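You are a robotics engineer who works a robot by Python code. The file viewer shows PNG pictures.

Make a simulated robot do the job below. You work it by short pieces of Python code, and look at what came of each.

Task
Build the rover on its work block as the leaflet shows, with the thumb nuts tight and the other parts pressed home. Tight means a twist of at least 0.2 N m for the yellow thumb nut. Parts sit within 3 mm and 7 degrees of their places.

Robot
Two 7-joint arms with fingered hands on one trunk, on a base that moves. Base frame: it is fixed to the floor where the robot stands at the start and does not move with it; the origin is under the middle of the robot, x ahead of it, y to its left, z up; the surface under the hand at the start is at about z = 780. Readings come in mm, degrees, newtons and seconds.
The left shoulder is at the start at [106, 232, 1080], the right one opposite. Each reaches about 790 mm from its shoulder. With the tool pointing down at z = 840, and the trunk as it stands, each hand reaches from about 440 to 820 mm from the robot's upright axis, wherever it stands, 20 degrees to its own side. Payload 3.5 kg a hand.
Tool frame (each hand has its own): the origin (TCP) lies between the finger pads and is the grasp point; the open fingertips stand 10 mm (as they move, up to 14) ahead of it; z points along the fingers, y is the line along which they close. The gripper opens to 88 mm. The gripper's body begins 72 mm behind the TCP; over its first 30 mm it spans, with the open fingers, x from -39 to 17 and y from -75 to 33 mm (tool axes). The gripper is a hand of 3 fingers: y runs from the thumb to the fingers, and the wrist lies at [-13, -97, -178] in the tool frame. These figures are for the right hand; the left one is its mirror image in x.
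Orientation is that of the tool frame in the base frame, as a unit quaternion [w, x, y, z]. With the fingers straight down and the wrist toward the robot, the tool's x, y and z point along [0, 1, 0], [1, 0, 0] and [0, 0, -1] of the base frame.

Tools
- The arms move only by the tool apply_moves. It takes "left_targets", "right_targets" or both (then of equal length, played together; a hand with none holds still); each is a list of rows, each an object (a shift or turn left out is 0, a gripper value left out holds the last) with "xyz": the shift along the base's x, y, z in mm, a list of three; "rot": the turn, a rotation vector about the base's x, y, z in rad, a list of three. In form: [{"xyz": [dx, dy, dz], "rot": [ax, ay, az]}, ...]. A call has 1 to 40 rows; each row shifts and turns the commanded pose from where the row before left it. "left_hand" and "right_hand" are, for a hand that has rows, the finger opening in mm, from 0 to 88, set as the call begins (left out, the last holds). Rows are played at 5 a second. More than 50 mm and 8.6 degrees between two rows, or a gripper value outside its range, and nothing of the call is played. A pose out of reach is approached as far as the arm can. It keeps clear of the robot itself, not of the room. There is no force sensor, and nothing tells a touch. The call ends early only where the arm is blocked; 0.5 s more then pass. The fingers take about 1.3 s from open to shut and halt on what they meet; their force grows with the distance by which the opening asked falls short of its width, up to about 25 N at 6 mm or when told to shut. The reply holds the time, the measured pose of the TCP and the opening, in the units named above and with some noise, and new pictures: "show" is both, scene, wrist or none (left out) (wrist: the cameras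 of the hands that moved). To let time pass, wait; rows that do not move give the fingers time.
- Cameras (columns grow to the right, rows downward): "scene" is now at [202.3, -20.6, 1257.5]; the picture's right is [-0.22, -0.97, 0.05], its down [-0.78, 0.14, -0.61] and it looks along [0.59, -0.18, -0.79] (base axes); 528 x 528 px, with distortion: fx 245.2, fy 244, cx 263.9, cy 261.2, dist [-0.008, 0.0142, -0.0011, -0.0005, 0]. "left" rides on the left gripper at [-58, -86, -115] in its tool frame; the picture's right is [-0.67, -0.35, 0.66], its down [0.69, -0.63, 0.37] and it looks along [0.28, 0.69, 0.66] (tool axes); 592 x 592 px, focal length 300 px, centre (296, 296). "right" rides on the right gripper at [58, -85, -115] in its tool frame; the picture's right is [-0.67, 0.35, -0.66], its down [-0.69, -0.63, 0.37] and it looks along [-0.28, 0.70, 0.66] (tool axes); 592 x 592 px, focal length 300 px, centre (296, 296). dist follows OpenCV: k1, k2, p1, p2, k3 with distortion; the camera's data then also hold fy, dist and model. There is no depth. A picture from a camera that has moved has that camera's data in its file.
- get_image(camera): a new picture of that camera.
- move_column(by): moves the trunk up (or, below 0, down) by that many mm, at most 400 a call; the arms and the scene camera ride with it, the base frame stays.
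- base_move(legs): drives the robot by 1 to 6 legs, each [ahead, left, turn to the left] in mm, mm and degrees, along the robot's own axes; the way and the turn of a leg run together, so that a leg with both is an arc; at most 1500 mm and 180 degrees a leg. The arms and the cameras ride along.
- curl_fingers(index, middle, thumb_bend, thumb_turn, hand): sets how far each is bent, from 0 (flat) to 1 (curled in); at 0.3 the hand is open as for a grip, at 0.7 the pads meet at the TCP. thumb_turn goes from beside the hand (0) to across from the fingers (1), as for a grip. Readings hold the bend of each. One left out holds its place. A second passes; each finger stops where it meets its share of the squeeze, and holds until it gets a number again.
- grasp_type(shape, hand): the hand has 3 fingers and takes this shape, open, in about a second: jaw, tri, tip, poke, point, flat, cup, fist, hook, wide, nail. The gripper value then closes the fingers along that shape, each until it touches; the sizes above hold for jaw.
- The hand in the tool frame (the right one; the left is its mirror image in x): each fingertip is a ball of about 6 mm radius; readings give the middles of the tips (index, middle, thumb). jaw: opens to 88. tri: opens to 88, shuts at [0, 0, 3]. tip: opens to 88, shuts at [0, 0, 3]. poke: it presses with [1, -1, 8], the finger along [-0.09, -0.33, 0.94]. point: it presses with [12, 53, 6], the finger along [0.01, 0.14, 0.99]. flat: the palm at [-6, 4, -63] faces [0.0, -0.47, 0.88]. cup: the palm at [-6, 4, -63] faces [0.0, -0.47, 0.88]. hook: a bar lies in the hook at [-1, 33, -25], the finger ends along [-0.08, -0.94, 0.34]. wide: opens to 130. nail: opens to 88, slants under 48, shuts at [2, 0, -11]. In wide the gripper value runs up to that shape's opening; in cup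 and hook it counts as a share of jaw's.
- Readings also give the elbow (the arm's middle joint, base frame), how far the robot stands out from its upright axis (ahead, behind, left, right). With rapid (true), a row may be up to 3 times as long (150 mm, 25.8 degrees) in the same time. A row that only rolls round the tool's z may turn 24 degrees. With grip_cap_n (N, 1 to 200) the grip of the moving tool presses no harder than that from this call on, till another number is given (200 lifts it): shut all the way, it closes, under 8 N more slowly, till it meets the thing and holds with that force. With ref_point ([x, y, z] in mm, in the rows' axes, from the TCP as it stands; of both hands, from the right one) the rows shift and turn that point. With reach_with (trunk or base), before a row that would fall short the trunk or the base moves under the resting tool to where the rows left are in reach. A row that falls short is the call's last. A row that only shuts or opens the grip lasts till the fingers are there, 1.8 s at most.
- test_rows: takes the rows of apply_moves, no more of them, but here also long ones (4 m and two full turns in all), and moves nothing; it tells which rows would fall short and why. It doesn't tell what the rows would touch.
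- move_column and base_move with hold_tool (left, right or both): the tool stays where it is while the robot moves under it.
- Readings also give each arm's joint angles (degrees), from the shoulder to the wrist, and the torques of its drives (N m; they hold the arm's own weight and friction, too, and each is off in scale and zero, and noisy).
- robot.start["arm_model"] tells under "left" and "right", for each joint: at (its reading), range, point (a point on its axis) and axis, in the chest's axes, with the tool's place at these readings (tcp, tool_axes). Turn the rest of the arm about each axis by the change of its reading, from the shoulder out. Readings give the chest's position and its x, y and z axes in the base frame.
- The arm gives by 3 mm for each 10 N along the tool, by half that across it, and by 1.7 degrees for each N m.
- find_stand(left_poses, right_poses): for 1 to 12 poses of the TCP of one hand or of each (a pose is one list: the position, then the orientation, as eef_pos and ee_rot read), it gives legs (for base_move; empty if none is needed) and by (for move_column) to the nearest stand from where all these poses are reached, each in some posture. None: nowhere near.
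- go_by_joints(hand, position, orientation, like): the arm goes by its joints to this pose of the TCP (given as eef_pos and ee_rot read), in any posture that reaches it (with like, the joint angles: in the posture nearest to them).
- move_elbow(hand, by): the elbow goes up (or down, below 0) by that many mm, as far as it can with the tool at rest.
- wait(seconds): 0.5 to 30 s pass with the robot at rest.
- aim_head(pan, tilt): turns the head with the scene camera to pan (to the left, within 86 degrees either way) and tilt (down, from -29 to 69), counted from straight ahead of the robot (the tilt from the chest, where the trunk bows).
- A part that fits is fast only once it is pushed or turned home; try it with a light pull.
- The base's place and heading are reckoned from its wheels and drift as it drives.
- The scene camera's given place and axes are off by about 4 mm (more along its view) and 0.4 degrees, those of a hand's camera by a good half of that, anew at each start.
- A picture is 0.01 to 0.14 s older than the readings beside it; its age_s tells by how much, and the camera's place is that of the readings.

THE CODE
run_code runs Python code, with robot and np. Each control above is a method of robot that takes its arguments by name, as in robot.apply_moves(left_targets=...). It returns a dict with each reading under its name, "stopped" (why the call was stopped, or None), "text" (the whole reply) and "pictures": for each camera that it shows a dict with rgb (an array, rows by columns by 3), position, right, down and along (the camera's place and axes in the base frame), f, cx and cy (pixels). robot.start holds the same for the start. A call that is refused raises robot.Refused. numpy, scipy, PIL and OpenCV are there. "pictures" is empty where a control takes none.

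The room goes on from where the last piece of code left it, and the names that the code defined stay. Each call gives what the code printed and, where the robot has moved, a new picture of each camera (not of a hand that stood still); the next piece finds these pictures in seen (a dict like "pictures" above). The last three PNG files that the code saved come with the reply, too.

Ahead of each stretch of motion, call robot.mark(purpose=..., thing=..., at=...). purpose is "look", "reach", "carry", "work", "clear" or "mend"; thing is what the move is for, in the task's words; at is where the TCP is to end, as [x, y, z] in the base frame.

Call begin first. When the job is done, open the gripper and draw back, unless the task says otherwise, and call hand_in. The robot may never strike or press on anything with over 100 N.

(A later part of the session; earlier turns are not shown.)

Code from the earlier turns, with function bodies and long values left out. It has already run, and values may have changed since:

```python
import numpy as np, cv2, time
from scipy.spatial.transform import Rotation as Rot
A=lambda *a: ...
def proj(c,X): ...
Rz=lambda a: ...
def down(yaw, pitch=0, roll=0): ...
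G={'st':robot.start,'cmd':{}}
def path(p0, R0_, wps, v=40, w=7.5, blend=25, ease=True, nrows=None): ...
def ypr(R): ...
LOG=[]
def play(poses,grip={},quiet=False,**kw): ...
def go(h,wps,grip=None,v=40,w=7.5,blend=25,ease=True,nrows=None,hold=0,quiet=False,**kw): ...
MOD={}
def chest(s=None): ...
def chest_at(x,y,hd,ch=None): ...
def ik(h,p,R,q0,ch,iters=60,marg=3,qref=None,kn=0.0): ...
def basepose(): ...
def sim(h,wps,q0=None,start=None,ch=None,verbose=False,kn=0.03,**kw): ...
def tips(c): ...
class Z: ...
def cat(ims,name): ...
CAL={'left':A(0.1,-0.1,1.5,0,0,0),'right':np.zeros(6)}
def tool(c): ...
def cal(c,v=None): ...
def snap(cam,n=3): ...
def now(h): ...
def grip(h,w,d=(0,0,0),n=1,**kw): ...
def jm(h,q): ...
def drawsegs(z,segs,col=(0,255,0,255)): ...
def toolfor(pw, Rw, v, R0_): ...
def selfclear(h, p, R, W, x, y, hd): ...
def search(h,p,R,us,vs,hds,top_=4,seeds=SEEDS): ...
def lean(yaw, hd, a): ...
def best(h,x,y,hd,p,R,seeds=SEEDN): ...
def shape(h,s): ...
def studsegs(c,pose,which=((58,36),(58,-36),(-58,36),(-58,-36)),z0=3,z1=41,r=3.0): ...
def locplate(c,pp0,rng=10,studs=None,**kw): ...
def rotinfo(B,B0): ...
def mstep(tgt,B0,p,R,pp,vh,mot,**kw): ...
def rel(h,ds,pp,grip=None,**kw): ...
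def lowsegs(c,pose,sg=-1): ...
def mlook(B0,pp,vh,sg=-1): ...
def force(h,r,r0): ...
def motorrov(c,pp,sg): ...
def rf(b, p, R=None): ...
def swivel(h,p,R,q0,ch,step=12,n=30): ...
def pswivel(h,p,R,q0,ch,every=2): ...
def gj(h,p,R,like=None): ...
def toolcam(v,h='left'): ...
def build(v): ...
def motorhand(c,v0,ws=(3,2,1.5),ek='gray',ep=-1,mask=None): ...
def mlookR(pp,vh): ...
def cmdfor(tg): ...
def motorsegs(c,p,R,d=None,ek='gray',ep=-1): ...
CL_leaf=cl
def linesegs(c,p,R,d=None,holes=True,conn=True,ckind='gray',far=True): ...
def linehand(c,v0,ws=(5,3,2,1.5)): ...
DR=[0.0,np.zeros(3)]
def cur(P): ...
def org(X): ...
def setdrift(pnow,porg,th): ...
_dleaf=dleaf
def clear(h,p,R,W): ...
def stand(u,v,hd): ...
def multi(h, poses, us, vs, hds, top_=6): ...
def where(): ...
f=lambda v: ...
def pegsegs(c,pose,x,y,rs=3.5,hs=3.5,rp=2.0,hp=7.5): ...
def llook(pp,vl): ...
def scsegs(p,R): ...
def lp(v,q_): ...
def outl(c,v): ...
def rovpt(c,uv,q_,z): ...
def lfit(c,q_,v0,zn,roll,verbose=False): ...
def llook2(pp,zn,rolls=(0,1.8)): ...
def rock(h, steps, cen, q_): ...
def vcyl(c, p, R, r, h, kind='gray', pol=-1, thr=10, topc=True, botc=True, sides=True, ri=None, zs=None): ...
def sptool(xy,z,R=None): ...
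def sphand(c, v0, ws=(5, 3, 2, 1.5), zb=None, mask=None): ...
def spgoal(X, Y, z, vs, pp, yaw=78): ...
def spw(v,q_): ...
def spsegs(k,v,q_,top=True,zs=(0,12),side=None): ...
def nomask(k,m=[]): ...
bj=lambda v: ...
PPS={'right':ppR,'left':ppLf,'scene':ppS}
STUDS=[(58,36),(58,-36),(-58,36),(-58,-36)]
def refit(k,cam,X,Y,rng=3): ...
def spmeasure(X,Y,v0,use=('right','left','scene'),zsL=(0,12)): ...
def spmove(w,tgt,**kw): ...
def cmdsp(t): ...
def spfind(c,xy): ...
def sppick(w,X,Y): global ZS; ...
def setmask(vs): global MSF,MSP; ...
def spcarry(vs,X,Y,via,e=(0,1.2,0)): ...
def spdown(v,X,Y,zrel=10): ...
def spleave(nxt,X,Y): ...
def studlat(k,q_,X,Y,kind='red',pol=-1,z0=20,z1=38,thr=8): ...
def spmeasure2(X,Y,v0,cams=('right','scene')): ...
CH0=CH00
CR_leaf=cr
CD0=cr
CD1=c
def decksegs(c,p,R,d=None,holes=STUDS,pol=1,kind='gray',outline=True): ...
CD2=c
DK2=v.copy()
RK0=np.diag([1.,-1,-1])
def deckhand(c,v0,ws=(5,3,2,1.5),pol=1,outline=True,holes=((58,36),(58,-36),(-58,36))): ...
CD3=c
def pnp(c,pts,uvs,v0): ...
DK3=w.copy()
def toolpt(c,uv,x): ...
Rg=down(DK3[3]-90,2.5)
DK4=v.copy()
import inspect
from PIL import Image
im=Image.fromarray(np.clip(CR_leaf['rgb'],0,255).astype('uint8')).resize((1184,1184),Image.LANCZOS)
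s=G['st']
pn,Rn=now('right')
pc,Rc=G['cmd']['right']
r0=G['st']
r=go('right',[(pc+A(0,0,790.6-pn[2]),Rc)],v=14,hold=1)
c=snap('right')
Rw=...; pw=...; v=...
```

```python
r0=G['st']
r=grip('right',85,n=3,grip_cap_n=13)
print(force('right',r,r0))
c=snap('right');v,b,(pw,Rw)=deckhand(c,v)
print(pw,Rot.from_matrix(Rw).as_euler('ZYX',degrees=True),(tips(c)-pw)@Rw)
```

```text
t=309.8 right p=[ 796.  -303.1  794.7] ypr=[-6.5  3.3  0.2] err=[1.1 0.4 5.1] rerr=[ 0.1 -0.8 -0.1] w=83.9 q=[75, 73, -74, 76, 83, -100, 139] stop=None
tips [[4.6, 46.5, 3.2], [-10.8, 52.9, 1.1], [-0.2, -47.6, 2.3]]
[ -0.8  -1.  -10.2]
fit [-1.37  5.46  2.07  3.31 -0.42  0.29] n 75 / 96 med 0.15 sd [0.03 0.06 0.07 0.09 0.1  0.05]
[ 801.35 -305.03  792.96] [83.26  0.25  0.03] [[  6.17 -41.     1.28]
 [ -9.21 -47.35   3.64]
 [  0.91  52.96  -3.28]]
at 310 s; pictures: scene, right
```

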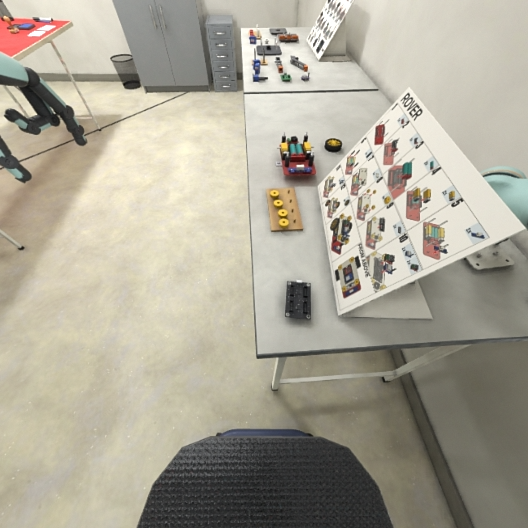

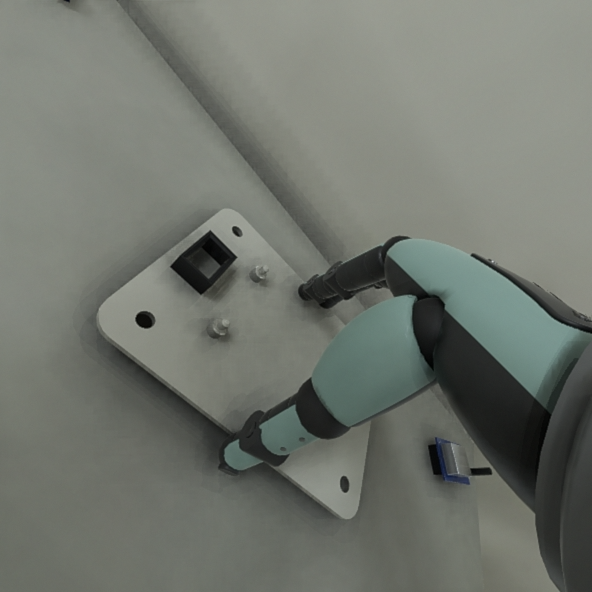

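```python
c=snap('right',6)
z=Z(c,(200,200,380,380),5,2.0);
T=tips(c)
print(proj(c,T))
z2=Z(c,(170,380,350,560),5,2.0)
cat([z.im,z2.im],'a.png')
s=snap('scene',6);Z(s,(440,200,528,290),10,1.2).save('b.png')
```

```text
[[304.86 291.65]
 [326.82 301.24]
 [233.18 451.56]]
at 310 s; pictures: a.png, b.png
```

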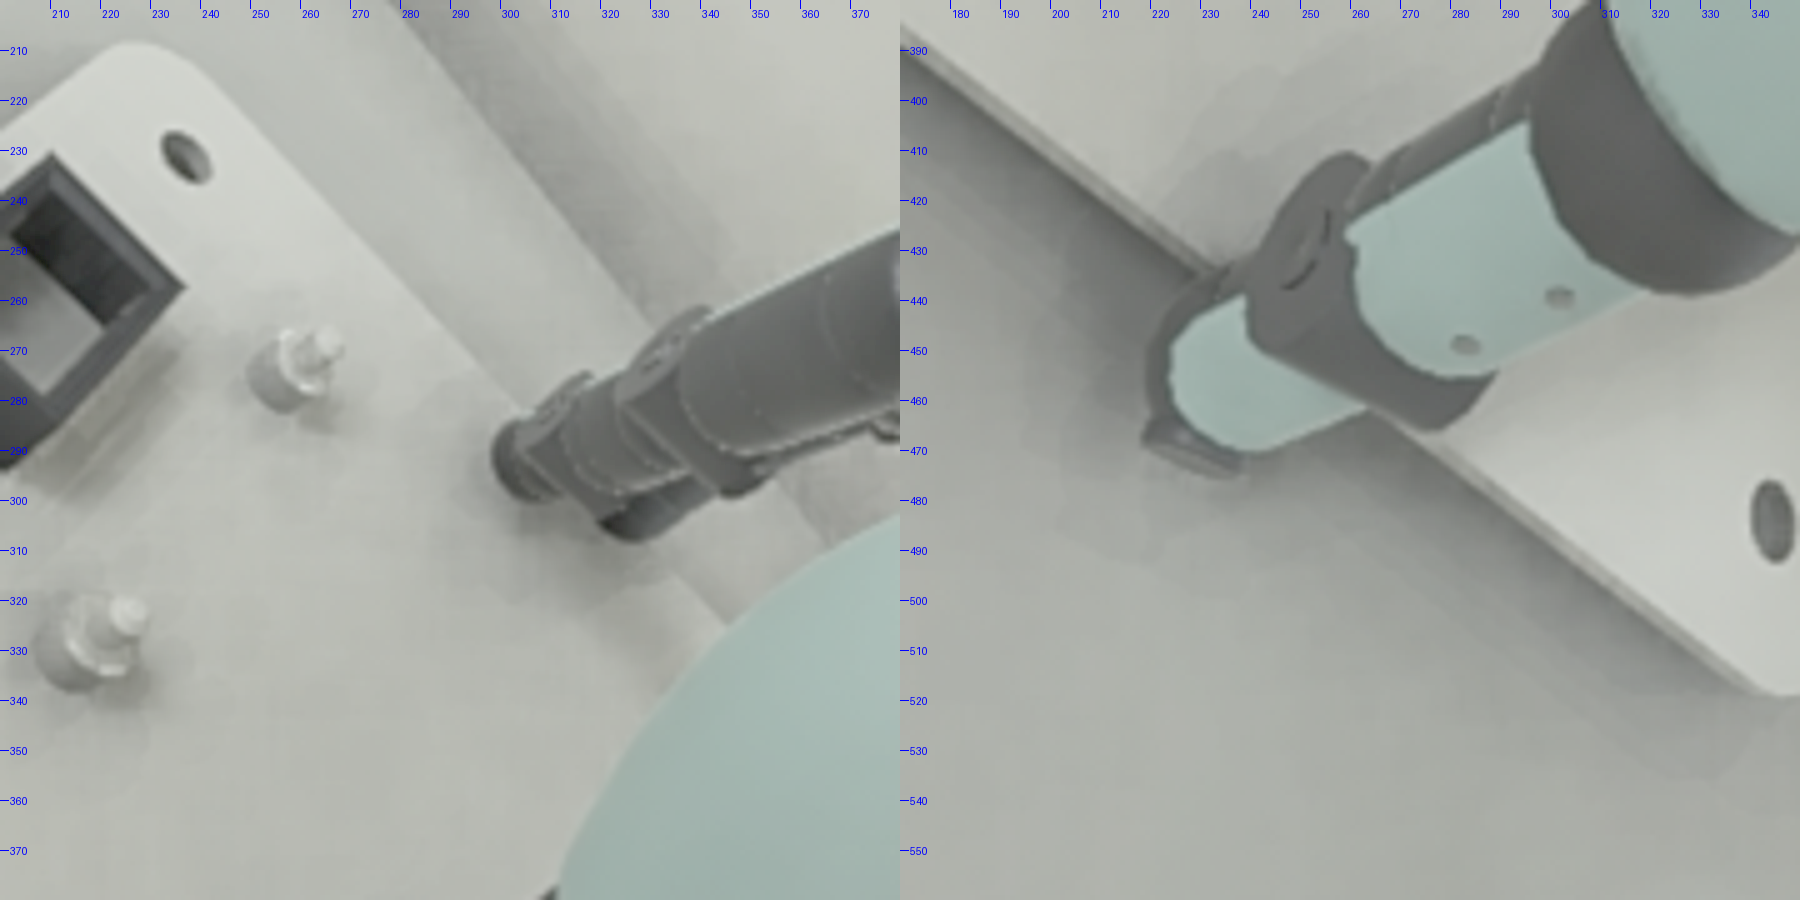

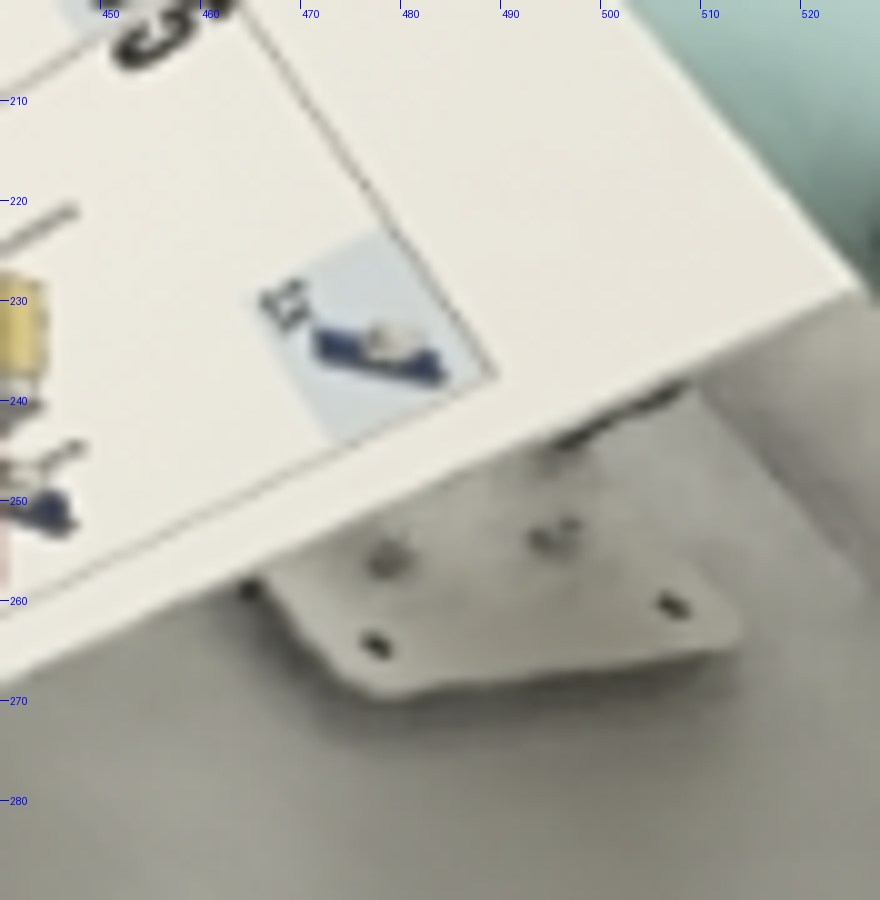

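```python
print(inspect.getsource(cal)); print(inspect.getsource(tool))
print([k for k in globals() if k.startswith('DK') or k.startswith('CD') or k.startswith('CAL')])
for nm in ['DK1','DK2','DK3','DK4','DK']:
    if nm in globals(): print(nm,globals()[nm])
for cc,dk in ((CD1,DK3 if 'DK3' in globals() else DK2),(CD2,DK3 if 'DK3' in globals() else DK2)):
    p,R=tool(cc);print(p,cc['position'])
    v0=A(*(R.T@(dk[:3]-p)),*np.degrees(Rot.from_matrix(R.T@Rz(dk[3])@RK0.T).as_rotvec()))
    vv,b,(pw_,Rw_)=deckhand(cc,v0);print(pw_,Rot.from_matrix(Rw_).as_euler('ZYX',degrees=True))
```

```text
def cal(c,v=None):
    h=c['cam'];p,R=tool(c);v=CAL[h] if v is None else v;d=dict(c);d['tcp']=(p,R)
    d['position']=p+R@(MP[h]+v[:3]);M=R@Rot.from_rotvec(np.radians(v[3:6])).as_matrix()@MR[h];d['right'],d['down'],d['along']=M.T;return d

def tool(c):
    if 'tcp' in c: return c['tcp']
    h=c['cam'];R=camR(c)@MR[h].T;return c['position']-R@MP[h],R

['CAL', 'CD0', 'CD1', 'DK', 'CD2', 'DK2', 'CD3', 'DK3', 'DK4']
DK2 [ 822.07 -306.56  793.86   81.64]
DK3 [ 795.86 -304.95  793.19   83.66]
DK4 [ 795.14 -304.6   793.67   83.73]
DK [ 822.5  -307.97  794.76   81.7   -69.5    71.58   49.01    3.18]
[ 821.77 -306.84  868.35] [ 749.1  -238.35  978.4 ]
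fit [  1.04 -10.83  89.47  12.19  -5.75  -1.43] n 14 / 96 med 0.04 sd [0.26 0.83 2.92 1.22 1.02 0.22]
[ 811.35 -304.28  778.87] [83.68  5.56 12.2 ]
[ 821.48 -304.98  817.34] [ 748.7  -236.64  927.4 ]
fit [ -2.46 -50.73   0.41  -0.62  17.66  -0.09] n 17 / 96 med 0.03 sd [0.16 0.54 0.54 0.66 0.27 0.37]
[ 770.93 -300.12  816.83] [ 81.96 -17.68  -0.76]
at 310 s; pictures: none, as the robot has not moved
```

```python
print(CAL)
for cc,dk in ((CD1,DK2),(CD2,DK2),(CD3,DK3)):
    p,R=tool(cc);print(p,cc['position'])
    v0=A(*(R.T@(dk[:3]-p)),*np.degrees(Rot.from_matrix(R.T@Rz(dk[3])@RK0.T).as_rotvec()))
    vv,b,(pw_,Rw_)=deckhand(cc,v0);print(pw_,Rot.from_matrix(Rw_).as_euler('ZYX',degrees=True))
print(tool(CD0)[0],CD0['position'])
cat([Image.fromarray(np.clip(k['rgb'],0,255).astype('uint8')) for k in (CD0,CD1,CD2)],'a.png')
```

```text
{'left': array([ 0.3 , -2.4 , -1.65,  0.  ,  0.  ,  0.  ]), 'right': array([-0.8 ,  3.85,  4.5 , -0.1 , -0.22, -0.25])}
[ 821.77 -306.84  868.35] [ 749.1  -238.35  978.4 ]
fit [-1.11  0.18 71.9   1.06 -0.2   0.06] n 70 / 96 med 0.07 sd [0.04 0.09 0.28 0.2  0.15 0.06]
[ 821.9  -307.99  796.45] [81.59  0.21  0.96]
[ 821.48 -304.98  817.34] [ 748.7  -236.64  927.4 ]
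fit [-1.47  0.85 23.75 -0.23 -0.16  0.18] n 79 / 96 med 0.13 sd [0.03 0.05 0.09 0.09 0.11 0.05]
[ 822.16 -306.56  793.59] [81.55  0.13 -0.34]
[ 823.35 -306.66  805.82] [ 750.6  -238.23  915.85]
fit [ -2.18 -27.13  12.82  -0.17  -0.21  -1.96] n 82 / 96 med 0.13 sd [0.03 0.02 0.07 0.12 0.08 0.03]
[ 796.2  -304.97  792.98] [83.78  0.31 -0.21]
[ 558.34 -349.57 1089.5 ] [ 461.63 -373.33 1199.79]
at 310 s; pictures: a.png
```

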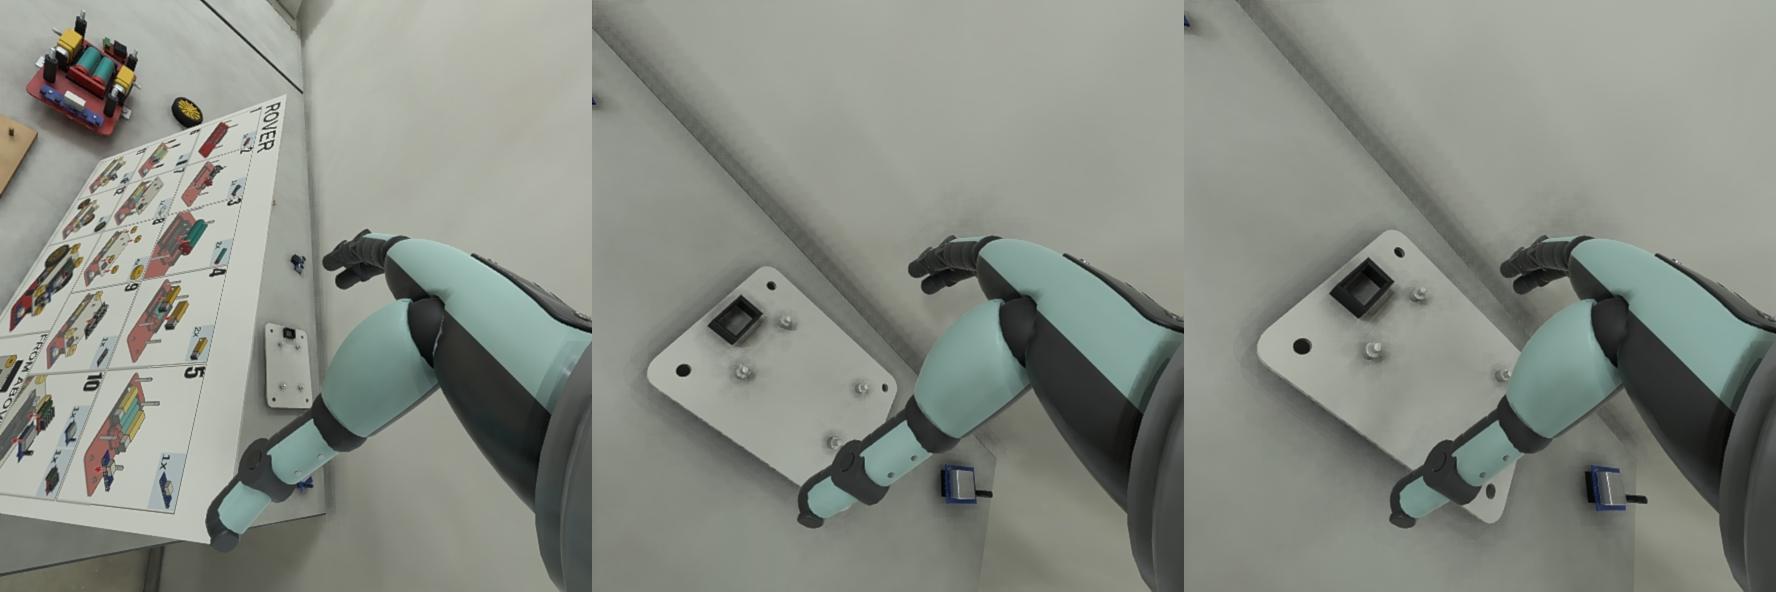

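```python
for r in LOG:
    if 205<r['t']<284 and r['right_eef_pos'][2]<875 and r['right_eef_pos'][1]>60:
        print(r['t'],np.round(r['right_eef_pos'],1),r['right_gripper_width'],np.round(ypr(Rot.from_quat(np.roll(r['right_ee_rot'],-1)).as_matrix()),1))
print(PPS)
```

```text
216.9 [472.5  89.5 855.1] 5.0 [76.5 -7.8 -0.1]
218.1 [469.7  91.1 835.9] 5.0 [76.2 -8.  -0. ]
218.9 [471.4  91.4 830.3] 5.0 [76.2 -8.  -0.2]
219.8 [471.   91.3 828.5] 5.3 [76.2 -7.8 -0.1]
221.3 [471.3  92.7 828.8] 5.2 [76.2 -8.  -0.2]
222.2 [471.2  90.1 832.8] 4.8 [76.2 -8.  -0.2]
223.0 [471.2  93.7 829.7] 4.8 [78.4 -7.3  0.3]
223.8 [471.1  93.1 827.4] 4.7 [78.4 -7.3  0.2]
224.6 [471.   89.8 825.3] 4.8 [78.5 -7.2  3.5]
225.3 [471.   89.9 825.1] 4.8 [78.5 -7.3  3.8]
226.2 [470.7  91.6 826.7] 4.8 [78.6 -7.2  3.9]
227.3 [471.5  90.9 825.6] 25.3 [78.5 -7.4  4. ]
238.0 [542.3 222.1 874.1] 2.3 [78.2  2.1  2.6]
239.3 [540.3 221.  844.8] 2.2 [78.2  4.4  1.6]
240.9 [540.4 221.  845.1] 25.3 [78.   4.3  1.6]
251.8 [468.7 239.1 874.1] 4.7 [77.7  4.6  4.5]
252.9 [469.3 237.4 845.5] 4.7 [77.7  4.6  4.5]
254.5 [469.4 237.4 845.8] 26.4 [77.7  4.6  4.5]
265.5 [510.7 107.5 873.9] 5.7 [77.8  2.6  2.8]
266.6 [512.1 107.3 840.8] 5.7 [77.8  2.7  2.8]
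268.2 [512.2 107.2 840.9] 24.6 [77.8  2.6  2.7]
280.1 [438.6 124.8 874.7] 5.4 [78.1  3.3  1.7]
281.4 [440.3 124.9 841.9] 5.4 [78.1  3.3  1.7]
282.9 [440.4 125.  841.7] 21.8 [78.1  3.3  1.7]
{'right': array([ 488.45,  172.73,  813.5 , -102.29]), 'left': array([ 489.26,  179.3 ,  811.72, -102.43]), 'scene': array([ 479.41,  170.21,  825.8 , -102.66])}
at 310 s; pictures: none, as the robot has not moved
```

```python
pn,Rn=now('right');pc,Rc=G['cmd']['right']
cen=pn+Rn@A(-2.0,8.3,0)
Rl=down(83.26-90)
robot.mark(purpose='mend',thing='deck',at=[float(cen[0]),float(cen[1]),786.0])
r=play({'right':[(pc+A(0,0,9),Rc)]})
e=now('right')[0]-G['cmd']['right'][0]
Rc2=Rl@Rg.T@Rc
pt=A(cen[0]-1.0,cen[1]+0.3,0)
r=play({'right':[(pt*A(1,1,0)*0.5+pc*A(1,1,0)*0.5+A(0,0,801),Rc2),(pt+A(0,0,801),Rc2),(pt+A(0,0,800),Rc2)]},{'right':111})
print(r['right_fingertips'])
c=snap('right');v,b,(pw,Rw)=deckhand(c,A(*(tool(c)[1].T@(pw-tool(c)[0])),*np.degrees(Rot.from_matrix(tool(c)[1].T@Rw@RK0.T).as_rotvec())))
print(pw,Rot.from_matrix(Rw).as_euler('ZYX',degrees=True),(tips(c)-pw)@Rw)
```

```text
t=310.5 right p=[ 797.3 -301.6  799.3] ypr=[-6.3  2.5  0.1] err=[2.4 1.9 0.7] rerr=[ 0.1 -0.   0. ] w=80.1 q=[76, 74, -74, 77, 85, -100, 139] stop=None
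t=311.5 right p=[ 804.6 -305.   799.4] ypr=[-6.9 -0.  -0.1] err=[ 1.6  0.6 -0.6] rerr=[-0.1  0.  -0.2] w=111.5 q=[75, 74, -73, 74, 86, -98, 135] stop=None
[[6.0, 60.7, -4.9], [-9.8, 62.4, -4.3], [0.5, -62.6, -5.4]]
fit [ 0.27  4.86  7.27  1.08 -0.18 -0.21] n 43 / 96 med 0.14 sd [0.05 0.35 0.2  0.19 0.16 0.07]
[ 809.46 -305.38  792.13] [83.29  0.32  1.1 ] [[  5.49 -55.62  13.24]
 [-10.32 -57.28  12.62]
 [  0.43  67.68  11.4 ]]
at 312 s; pictures: scene, right
```

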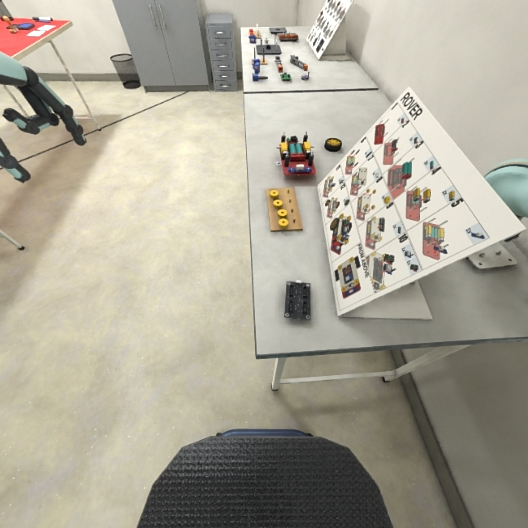

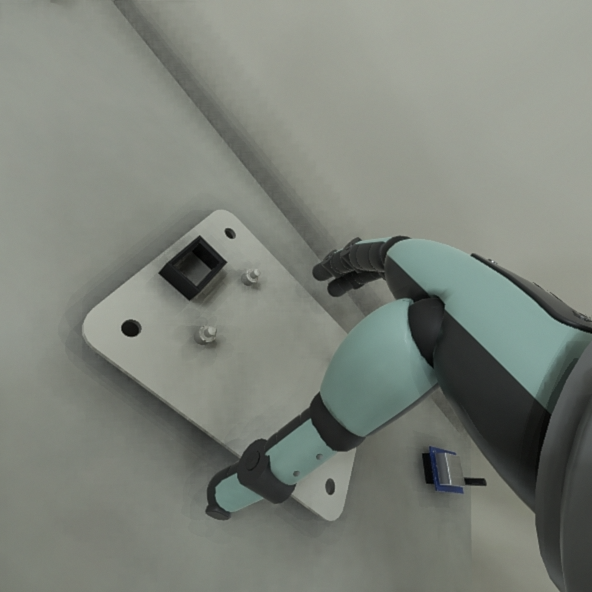

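```python
c=snap('right',5)
for dy in (-3,0,3):
    v,b,(pw,Rw)=deckhand(c,A(0,dy,6.5,0,0,0),ws=(7,5,3,2,1.5))
    print(pw,Rot.from_matrix(Rw).as_euler('ZYX',degrees=True))
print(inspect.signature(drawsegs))
z=Z(c,(70,190,370,540),3,1.6)
for s_ in b(v)[0][1]:
    for u in proj(c,s_[0]):
        x,y=(u[0]-70+0.5)*3,(u[1]-190+0.5)*3
        from PIL import ImageDraw
        ImageDraw.Draw(z.im).ellipse((x-1,y-1,x+1,y+1),fill=(255,0,0))
z.save('a.png')
```

```text
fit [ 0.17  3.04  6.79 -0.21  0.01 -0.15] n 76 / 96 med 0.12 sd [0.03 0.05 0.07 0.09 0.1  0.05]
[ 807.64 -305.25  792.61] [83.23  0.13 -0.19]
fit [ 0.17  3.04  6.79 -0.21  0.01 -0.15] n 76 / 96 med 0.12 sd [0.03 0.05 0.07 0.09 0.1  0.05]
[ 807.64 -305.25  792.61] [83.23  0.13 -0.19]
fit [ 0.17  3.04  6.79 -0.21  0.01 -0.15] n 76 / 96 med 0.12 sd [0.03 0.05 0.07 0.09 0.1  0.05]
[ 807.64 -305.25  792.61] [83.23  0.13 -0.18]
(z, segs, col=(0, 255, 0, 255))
at 312 s; pictures: a.png
```

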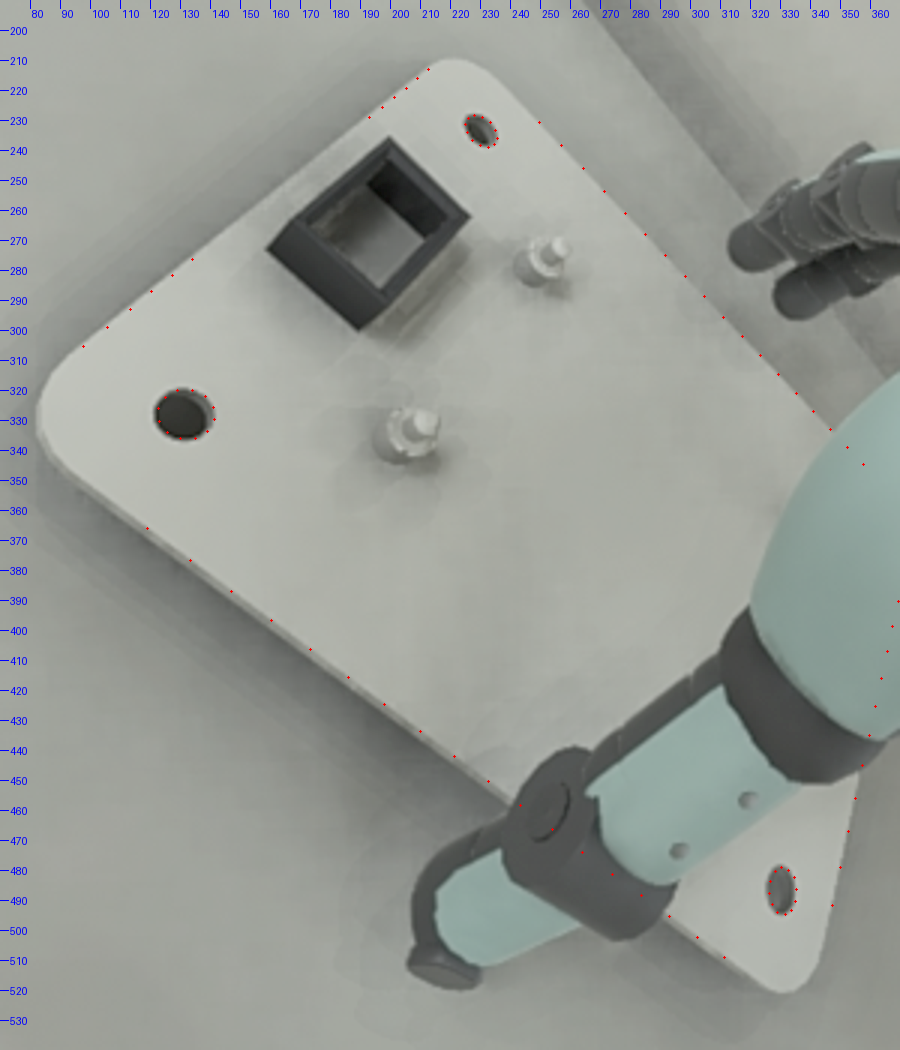

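```python
pn,Rn=now('right');pc,Rc=G['cmd']['right']
d=Rn@A(-1.3,5.8,0)
robot.mark(purpose='mend',thing='deck',at=[float(pn[0]+d[0]),float(pn[1]+d[1]),784.5])
r0=G['st']
r=play({'right':[(pc+d*0.8+A(0,0,-1),Rc),(pc+d+A(0,0,-6),Rc),(pc+d+A(0,0,-12),Rc),(pc+d+A(0,0,-15),Rc)]})
print(r['right_fingertips'],force('right',r,r0))
c=snap('right');v,b,(pw,Rw)=deckhand(c,v+A(1.3,-5.8,-15,0,0,0),ws=(7,5,3,2,1.5))
print(pw,Rot.from_matrix(Rw).as_euler('ZYX',degrees=True),(tips(c)-pw)@Rw,tips(c))
```

```text
t=312.8 right p=[ 809.6 -308.3  784.6] ypr=[-7.  -0.  -0.2] err=[ 1.  -0.7 -0.4] rerr=[-0.1  0.  -0.2] w=112.0 q=[74, 73, -73, 72, 85, -96, 134] stop=None
[[6.0, 60.7, -4.9], [-9.8, 62.4, -4.3], [0.5, -62.6, -5.4]] [-0.4 -0.5  1. ]
fit [ 2.09 -2.36 -8.42 -0.13  0.03 -0.13] n 74 / 96 med 0.15 sd [0.03 0.05 0.06 0.11 0.1  0.04]
[ 807.47 -305.94  793.03] [83.17  0.12 -0.1 ] [[  3.77 -63.06  -3.67]
 [-12.03 -64.73  -4.26]
 [ -1.46  60.25  -2.88]] [[ 870.54 -309.7   789.47]
 [ 870.31 -325.59  788.91]
 [ 747.48 -300.23  790.04]]
at 313 s; pictures: scene, right
```

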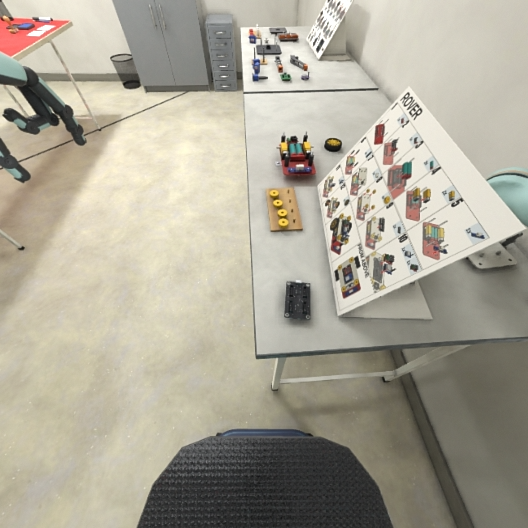

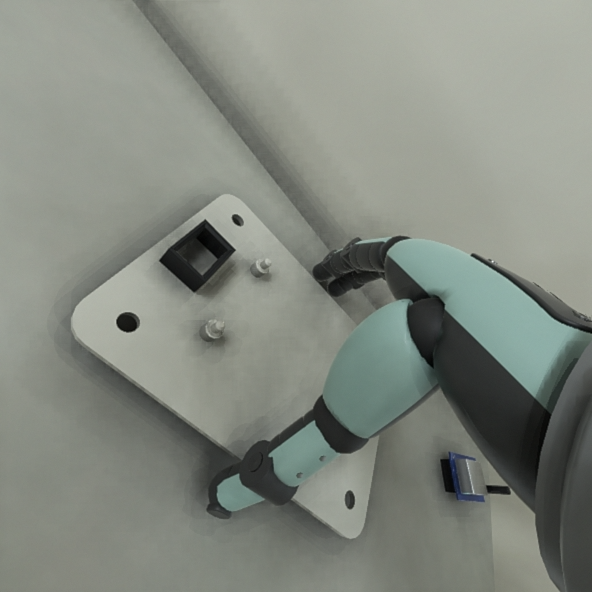

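```python
r0=G['st']
r=grip('right',88,n=2,grip_cap_n=15)
print(force('right',r,r0))
c=snap('right');v,b,(pw,Rw)=deckhand(c,v,ws=(7,5,3,2,1.5))
print(pw,Rot.from_matrix(Rw).as_euler('ZYX',degrees=True),(tips(c)-pw)@Rw,tips(c))
```

```text
t=314.1 right p=[ 810.6 -307.7  786.2] ypr=[-7.   0.3 -0.1] err=[ 2.  -0.   1.2] rerr=[-0.2 -0.3 -0.2] w=99.1 q=[74, 73, -73, 72, 85, -96, 134] stop=None
tips [[5.6, 54.6, -1.0], [-10.3, 54.0, 1.9], [-0.6, -54.2, -0.5]]
[-0.9  0.1 -2.4]
fit [ 2.4   0.26 -7.29  0.46 -0.07 -0.44] n 75 / 96 med 0.15 sd [0.03 0.05 0.07 0.11 0.11 0.04]
[ 811.06 -305.3   793.53] [83.47  0.2   0.18] [[  2.78 -54.42  -5.85]
 [-13.11 -53.72  -8.78]
 [ -2.57  54.42  -7.22]] [[ 865.42 -308.74  787.5 ]
 [ 862.91 -324.45  784.63]
 [ 756.68 -301.69  786.49]]
at 314 s; pictures: scene, right
```

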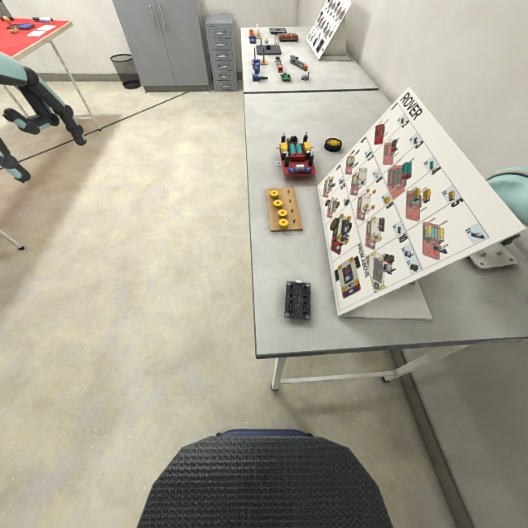

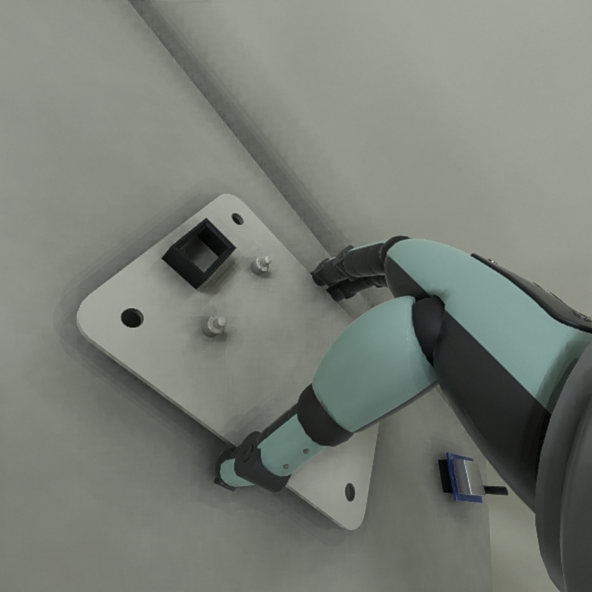

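```python
pc,Rc=G['cmd']['right']
robot.mark(purpose='carry',thing='deck',at=[810,-308,798])
r=play({'right':[(pc+A(0,0,z),Rc) for z in (3,7,11,14)]})
print(r['right_fingertips'])
c=snap('right');v,b,(pw,Rw)=deckhand(c,v,ws=(7,5,3,2,1.5))
print(pw,Rot.from_matrix(Rw).as_euler('ZYX',degrees=True),(tips(c)-pw)@Rw)
```

```text
t=315.1 right p=[ 809.7 -306.8  800.4] ypr=[-6.9  0.1 -0.1] err=[1.1 0.9 1.4] rerr=[-0.1 -0.1 -0.1] w=98.0 q=[75, 74, -72, 73, 86, -98, 134] stop=None
[[6.0, 55.2, -0.8], [-9.5, 54.1, 0.7], [0.0, -52.7, -0.7]]
fit [ 2.37 -0.41 -6.77  0.13 -4.86 -0.39] n 68 / 96 med 0.16 sd [0.04 0.07 0.07 0.13 0.12 0.05]
[ 809.51 -304.36  807.16] [83.52  4.99  0.04] [[  3.74 -55.65  -5.53]
 [-11.57 -54.45  -8.34]
 [ -1.49  52.29  -6.35]]
at 315 s; pictures: scene, right
```

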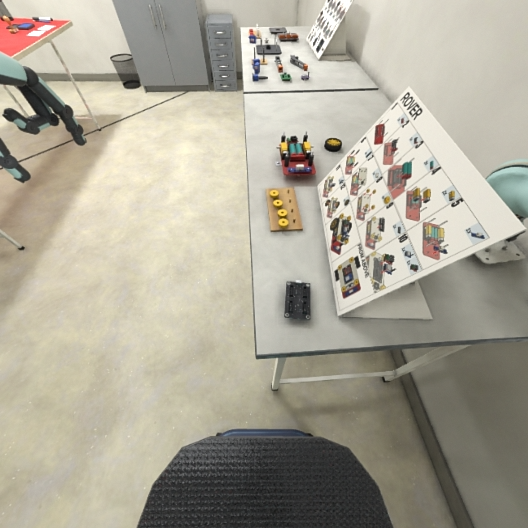

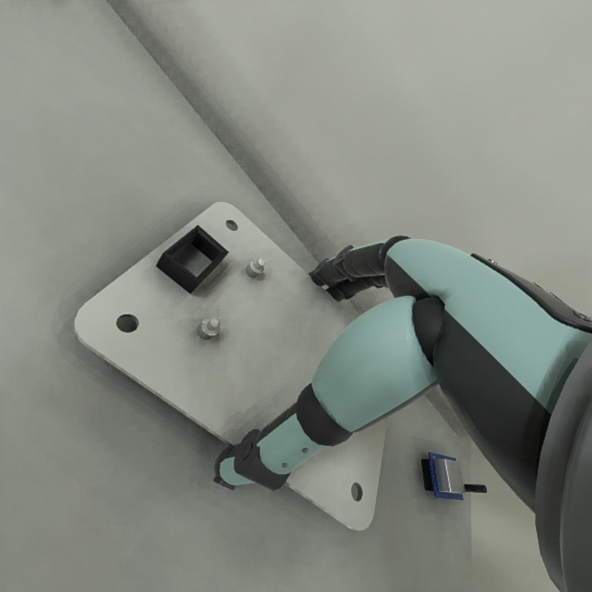

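```python
pc,Rc=G['cmd']['right']
robot.mark(purpose='carry',thing='deck',at=[805,-310,825])
r=play({'right':[(pc+A(-0.15*z,-0.1*z,z),Rc) for z in (4,10,17,23,26)]})
print(r['right_fingertips'])
c=snap('right');v,b,(pw,Rw)=deckhand(c,v,ws=(7,5,3,2,1.5))
print(pw,Rot.from_matrix(Rw).as_euler('ZYX',degrees=True),(tips(c)-pw)@Rw)
print(r['text'])
```

```text
t=316.6 right p=[ 805.9 -310.6  825.6] ypr=[-6.9 -0.  -0.1] err=[ 1.2 -0.3  0.6] rerr=[-0.1  0.  -0.1] w=97.9 q=[77, 77, -71, 77, 89, -102, 135] stop=None
[[6.0, 55.2, -0.8], [-9.5, 54.1, 0.7], [0.0, -52.7, -0.7]]
fit [ 2.56  0.54 -6.27  0.07 -5.67 -0.27] n 65 / 96 med 0.12 sd [0.05 0.05 0.06 0.12 0.14 0.05]
[ 806.71 -308.07  831.85] [83.39  5.78  0.1 ] [[  3.7  -54.68  -5.05]
 [-11.57 -53.51  -8.07]
 [ -1.74  53.25  -5.85]]
t: 316.6
left_eef_pos: [38.6, -213.8, 1096.6]
left_ee_rot: [-0.002, 0.312, 0.95, 0.0]
left_gripper_width: 65.5
left_shape: tip
left_bend: [0.4, 0.93, 0.39, 1.0]
left_fingertips: [[0.0, 39.1, 2.9], [7.8, -2.7, -40.0], [-1.0, -38.2, 2.5]]
left_joint angles: [94.9, 93.6, -42.7, 120.3, 127.8, -96.5, 65.2]
left_joint torques: [8.5, 3.53, 4.12, -2.77, -0.17, 0.22, 0.05]
left_elbow: [-278.0, -380.0, 1161.5]
right_eef_pos: [807.1, -311.1, 825.7]
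right_ee_rot: [0.001, 0.748, 0.663, -0.001]
right_gripper_width: 97.9
right_shape: wide
right_bend: [0.27, 0.28, 0.38, 0.97]
right_fingertips: [[6.0, 55.2, -0.8], [-9.5, 54.1, 0.7], [0.0, -52.7, -0.7]]
right_joint angles: [76.7, 76.7, -71.4, 76.7, 89.0, -101.6, 135.2]
right_joint torques: [14.16, 5.39, 5.42, -0.84, -0.53, -0.37, -0.04]
right_elbow: [682.1, -593.2, 1068.5]
right joints allow a turn about the tool's z of: [50.0, -140.0]
trunk travel left (down, up): [-151.0, 304.0]
robot x, y, heading: [141.8, -733.2, 73.8]
stands out: [650.0, 247.0, 566.0, 588.0]
chest position: [156.5, -687.1, 1069.2]
chest axes: [[0.2722, 0.9309, -0.2437], [-0.9598, 0.2808, 0.0004], [0.0688, 0.2338, 0.9698]]
head pan, tilt: [0.0, 39.9]
at 317 s; pictures: scene, right
```

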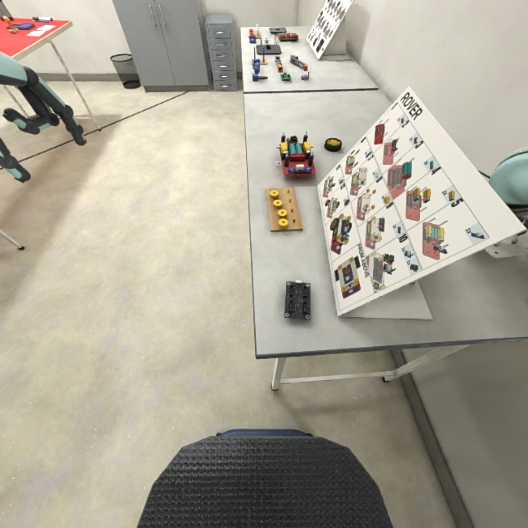

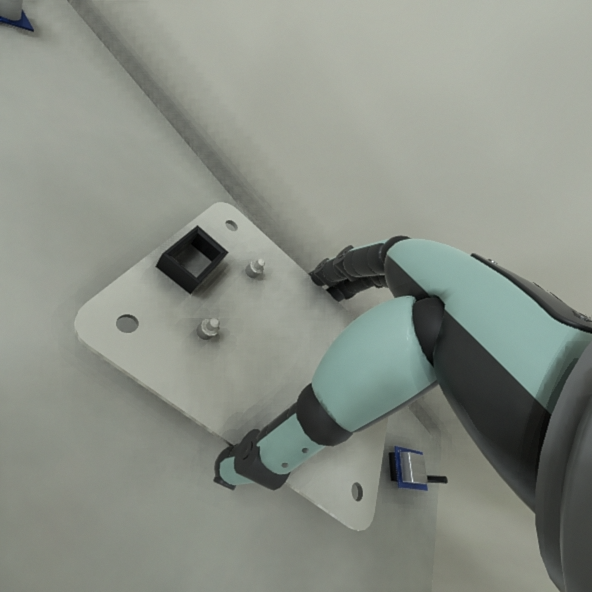

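```python
VD=v.copy();CDH=c
print(CH0, chest())
```

```text
(array([  49. ,    1. , 1067.5]), array([[ 0.97,  0.  ,  0.24],
       [ 0.  ,  1.  ,  0.  ],
       [-0.24,  0.  ,  0.97]])) (array([ 156.5, -687.1, 1069.2]), array([[ 0.27, -0.96,  0.07],
       [ 0.93,  0.28,  0.23],
       [-0.24,  0.  ,  0.97]]))
at 317 s; pictures: none, as the robot has not moved
```

```python
PPc=np.r_[cur((480,128,811)),-105.4+DR[0]]
def rovc(P,pp=None):
    pp=PPc if pp is None else pp
    return pp[:3]+Rz(pp[3])@A(P)
Rd=Rz(PPc[3]); 
pt_,Rt_=toolfor(rovc((0,0,34)),Rd,VD,RK0);print(pt_,ypr(Rt_))
res=multi('right',[(pt_,Rt_),(pt_+A(0,0,60),Rt_)],[-925,-975,-1025,-1075],[200,260,320,380,440,500,560],[15,25,35,45],top_=25)
```

```text
[508.37 170.73 838.51] [167.22   0.06   5.67]
(9, (-925, 200, 45), [(17, 60, 281, [79, 37, -41, 54, 147, -130, -39]), (9, 72, 289, [84, 40, -41, 56, 155, -136, -30])])
(7, (-925, 260, 35), [(16, 55, 268, [81, 33, -47, 59, 148, -127, -39]), (7, 69, 278, [87, 36, -49, 61, 157, -131, -33])])
(6, (-925, 260, 45), [(15, 21, 307, [70, 49, -40, 75, 149, -124, -35]), (6, 33, 315, [75, 51, -40, 77, 158, -130, -26])])
(5, (-925, 320, 25), [(14, 58, 253, [83, 28, -51, 62, 150, -128, -40]), (5, 71, 263, [90, 31, -52, 64, 159, -131, -33])])
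(5, (-925, 320, 35), [(14, 22, 284, [74, 44, -47, 79, 150, -122, -36]), (5, 37, 296, [81, 48, -49, 80, 159, -125, -30])])
(5, (-925, 320, 45), [(12, 11, 288, [67, 63, -48, 92, 152, -110, -41]), (5, 18, 300, [70, 64, -41, 93, 159, -120, -30])])
(4, (-925, 380, 25), [(12, 29, 249, [77, 39, -51, 81, 152, -124, -36]), (4, 44, 261, [84, 42, -52, 82, 160, -127, -31])])
(4, (-925, 380, 35), [(13, 6, 252, [67, 54, -45, 94, 151, -119, -35]), (4, 21, 264, [74, 58, -46, 95, 160, -122, -30])])
(3, (-925, 380, 15), [(12, 67, 237, [85, 23, -54, 64, 152, -130, -40]), (3, 79, 246, [91, 25, -53, 66, 161, -135, -32])])
(3, (-925, 380, 45), [(12, 7, 257, [58, 73, -43, 104, 152, -106, -43]), (3, 17, 269, [62, 75, -38, 105, 161, -114, -34])])
(3, (-925, 440, 25), [(11, 22, 222, [74, 51, -54, 95, 153, -116, -40]), (3, 37, 234, [81, 55, -54, 97, 161, -119, -35])])
(3, (-925, 440, 35), [(12, 7, 227, [61, 66, -44, 106, 152, -113, -39]), (3, 28, 239, [71, 71, -49, 108, 161, -112, -37])])
(3, (-925, 560, 45), [(10, 99, 212, [80, 114, -91, 131, 154, -80, -80]), (3, 113, 223, [132, 122, -128, 131, 161, -102, -61])])
(3, (-975, 260, 35), [(14, 97, 264, [84, 31, -45, 44, 150, -136, -45]), (3, 117, 273, [90, 34, -48, 46, 161, -141, -37])])
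(3, (-975, 260, 45), [(11, 67, 308, [72, 49, -39, 64, 153, -132, -38]), (3, 79, 317, [77, 52, -41, 66, 161, -136, -31])])
(3, (-975, 320, 25), [(11, 98, 248, [86, 26, -50, 47, 153, -137, -45]), (3, 116, 253, [90, 27, -44, 50, 161, -148, -31])])
at 317 s; pictures: none, as the robot has not moved
```

```python
def deckclear(ps):
    m=1e9
    for p,R in ps:
        for x in (-72,0,72):
            for y in (-50,0,50):
                m=min(m,_dleaf(org(p+R@A(x,y,6))))
    return round(m)
b0=basepose();p0,R0_=G['cmd']['right']
for yr in (-30,0,30):
    pT,RT=rf(b0,(470,-280,1085),down(yr))
    w1=[(A(797,-335,1000),down(-7)),(A(730,-385,1085),down(10)),(pT,RT)]
    q1=sim('right',w1,blend=50);print('deck',deckclear(path(p0,R0_,w1,blend=50)))
    for st in [(-925,200,45),(-925,260,35),(-950,240,40),(-925,320,25)]:
        b1=stand(*st);ch=chest_at(*b1);s0=rf(b1,(470,-280,1085),down(yr))
        w2=[(pt_+A(-40,-20,150),down(b1[2]+80)),(pt_+A(0,0,45),Rt_),(pt_,Rt_)]
        print(st,(Rz(-b1[2])@(pt_-A(b1[0],b1[1],0))).round(),end=' ')
        sim('right',w2,q0=q1,start=s0,ch=ch,blend=50);print('   deck',deckclear(path(*s0,w2,blend=50)))
print(MOD['right']['rg'])
```

```text
sim right rows 14 ok True clear leaf/wall/table [ 38.  75. 107.] jointmargin 20 q [ 117.   90.  -69.  124.  128. -125.  131.] elbow [ 670. -642. 1197.]
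deck 27
(-925, 200, 45) [ 580. -160.  839.] sim right rows 23 ok True clear leaf/wall/table [ 43. 336. 103.] jointmargin 10 q [  81.   40.  -50.   54.  150. -123.  -44.] elbow [ 507.  -89. 1005.]
   deck 79
(-925, 260, 35) [553. -95. 839.] sim right rows 24 ok True clear leaf/wall/table [ 40. 341. 103.] jointmargin 10 q [  83.   35.  -53.   59.  151. -123.  -43.] elbow [ 511.  -91. 1003.]
   deck 69
(-950, 240, 40) [ 573. -152.  839.] sim right rows 24 ok True clear leaf/wall/table [ 58. 360. 103.] jointmargin 8 q [  82.   39.  -52.   54.  152. -126.  -45.] elbow [ 492.  -84. 1007.]
   deck 79
(-925, 320, 25) [522. -43. 839.] sim right rows 26 ok True clear leaf/wall/table [ 43. 355. 103.] jointmargin 9 q [  86.   29.  -57.   62.  152. -123.  -44.] elbow [ 508.  -90. 1004.]
   deck 54
sim right rows 18 ok True clear leaf/wall/table [ 38.  75. 107.] jointmargin 20 q [ 102.   98.  -54.  124.  122. -100.   85.] elbow [ 683. -682. 1176.]
deck 27
(-925, 200, 45) [ 580. -160.  839.] sim right rows 19 ok True clear leaf/wall/table [ 43. 335. 103.] jointmargin 10 q [  81.   40.  -49.   54.  150. -123.  -44.] elbow [ 506.  -89. 1005.]
   deck 79
(-925, 260, 35) [553. -95. 839.] sim right rows 20 ok True clear leaf/wall/table [ 39. 341. 103.] jointmargin 10 q [  83.   35.  -53.   59.  150. -123.  -43.] elbow [ 511.  -91. 1003.]
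   deck 63
(-950, 240, 40) [ 573. -152.  839.] sim right rows 20 ok True clear leaf/wall/table [ 57. 360. 103.] jointmargin 8 q [  82.   39.  -51.   54.  152. -126.  -45.] elbow [ 492.  -83. 1007.]
   deck 79
(-925, 320, 25) [522. -43. 839.] sim right rows 22 ok True clear leaf/wall/table [ 43. 355. 103.] jointmargin 9 q [  86.   29.  -57.   62.  152. -123.  -43.] elbow [ 508.  -90. 1003.]
   deck 42
sim right rows 22 ok True clear leaf/wall/table [ 38.  75. 107.] jointmargin 26 q [ 94. 101. -49. 117. 132. -84.  39.] elbow [ 685. -700. 1169.]
deck 27
(-925, 200, 45) [ 580. -160.  839.] sim right rows 15 ok True clear leaf/wall/table [ 44. 335. 103.] jointmargin 10 q [  81.   40.  -50.   54.  150. -123.  -44.] elbow [ 507.  -89. 1006.]
   deck 79
(-925, 260, 35) [553. -95. 839.] sim right rows 16 ok True clear leaf/wall/table [ 40. 341. 103.] jointmargin 10 q [  83.   35.  -54.   59.  151. -122.  -43.] elbow [ 511.  -91. 1004.]
   deck 77
(-950, 240, 40) [ 573. -152.  839.] sim right rows 16 ok True clear leaf/wall/table [ 59. 360. 103.] jointmargin 8 q [  82.   39.  -52.   54.  152. -125.  -45.] elbow [ 492.  -84. 1008.]
   deck 79
(-925, 320, 25) [522. -43. 839.] sim right rows 18 ok True clear leaf/wall/table [ 44. 355. 103.] jointmargin 9 q [  86.   29.  -57.   62.  152. -123.  -44.] elbow [ 508.  -90. 1004.]
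   deck 50
[[ -66.  170.]
 [ -23.  147.]
 [-147.  147.]
 [   2.  144.]
 [-164.  164.]
 [-164.  164.]
 [-172.  172.]]
at 317 s; pictures: none, as the robot has not moved
```

```python
NUT0=[(360,-18),(355,-61),(353,-103),(340,-139)]
def yawrange(h,b,p,y0=20,q0=None,minc=25,minj=4,st=10):
    o=best(h,*b,p,down(b[2]+y0))
    if not o: return None
    ch=chest_at(*b);out=[]
    for sg in (-1,1):
        q=o[4].copy();y=y0;ok0=None
        while abs(y-y0)<250:
            R=down(b[2]+y+sg*st);q2,ok,W=ik(h,p,R,q,ch,iters=20,kn=0.05)
            if not ok or jm(h,q2)<minj or clear(h,p,R,W).min()<minc or selfclear(h,p,R,W,*b)<10 or np.abs(q2-q).max()>35: break
            q=q2;y+=sg*st
        out.append(y)
    return out
for st in [(-925,200,45),(-950,240,40),(-925,320,25),(-975,320,25),(-1000,380,15),(-1050,540,0),(-1000,450,0)]:
    b1=stand(*st);print(st)
    for x,y in STUDS:
        p=rovc((x,y,40));print('  stud',x,y,(Rz(-b1[2])@(p-A(b1[0],b1[1],0))).round()[:2],yawrange('right',b1,p))
    for n in NUT0:
        p=cur((*n,797));print('  nut',(Rz(-b1[2])@(p-A(b1[0],b1[1],0))).round()[:2],yawrange('right',b1,p))
```

```text
(-925, 200, 45)
  stud 58 36 [ 546. -220.] [-50, 30]
  stud 58 -36 [ 510. -158.] [20, 20]
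  stud -58 36 [ 646. -163.] [20, 20]
  stud -58 -36 [ 611. -100.] [-50, 140]
  nut [ 390. -179.] None
  nut [ 356. -206.] None
  nut [ 325. -234.] None
  nut [ 290. -250.] None
(-950, 240, 40)
  stud 58 36 [ 544. -215.] [20, 20]
  stud 58 -36 [ 503. -156.] [20, 20]
  stud -58 36 [ 640. -149.] [-60, 120]
  stud -58 -36 [599. -90.] [-50, 150]
  nut [ 386. -187.] None
  nut [ 354. -217.] None
  nut [ 326. -248.] None
  nut [ 293. -267.] None
(-925, 320, 25)
  stud 58 36 [ 511. -112.] [20, 20]
  stud 58 -36 [456. -65.] [20, 20]
  stud -58 36 [586. -24.] [-40, 140]
  stud -58 -36 [531.  23.] [-30, 160]
  nut [ 350. -126.] None
  nut [ 328. -163.] None
  nut [ 308. -200.] None
  nut [ 281. -227.] None
(-975, 320, 25)
  stud 58 36 [ 549. -144.] [-40, 140]
  stud 58 -36 [494. -98.] [20, 150]
  stud -58 36 [624. -56.] [-60, 120]
  stud -58 -36 [569.  -9.] [-40, 150]
  nut [ 388. -158.] None
  nut [ 366. -195.] None
  nut [ 346. -233.] None
  nut [ 319. -260.] None
(-1000, 380, 15)
  stud 58 36 [ 557. -111.] [-40, 140]
  stud 58 -36 [495. -75.] [-20, 150]
  stud -58 36 [616. -11.] [-50, 120]
  stud -58 -36 [553.  25.] [-40, 160]
  nut [ 401. -153.] None
  nut [ 386. -193.] None
  nut [ 373. -233.] None
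  nut [ 351. -265.] None
(-1050, 540, 0)
  stud 58 36 [ 573. -131.] [-50, 140]
  stud 58 -36 [ 504. -112.] [20, 150]
  stud -58 36 [604. -19.] [-50, 130]
  stud -58 -36 [534.   0.] [-30, 160]
  nut [ 434. -211.] [-40, 270]
  nut [ 429. -254.] [0, 270]
  nut [ 427. -296.] [-40, 270]
  nut [ 414. -332.] [-20, 270]
(-1000, 450, 0)
  stud 58 36 [548. -31.] [-40, 150]
  stud 58 -36 [479. -12.] [-20, 160]
  stud -58 36 [579.  81.] [-50, 120]
  stud -58 -36 [510. 100.] [-30, 160]
  nut [ 409. -111.] [-20, 20]
  nut [ 404. -154.] None
  nut [ 402. -196.] None
  nut [ 389. -232.] None
at 317 s; pictures: none, as the robot has not moved
```

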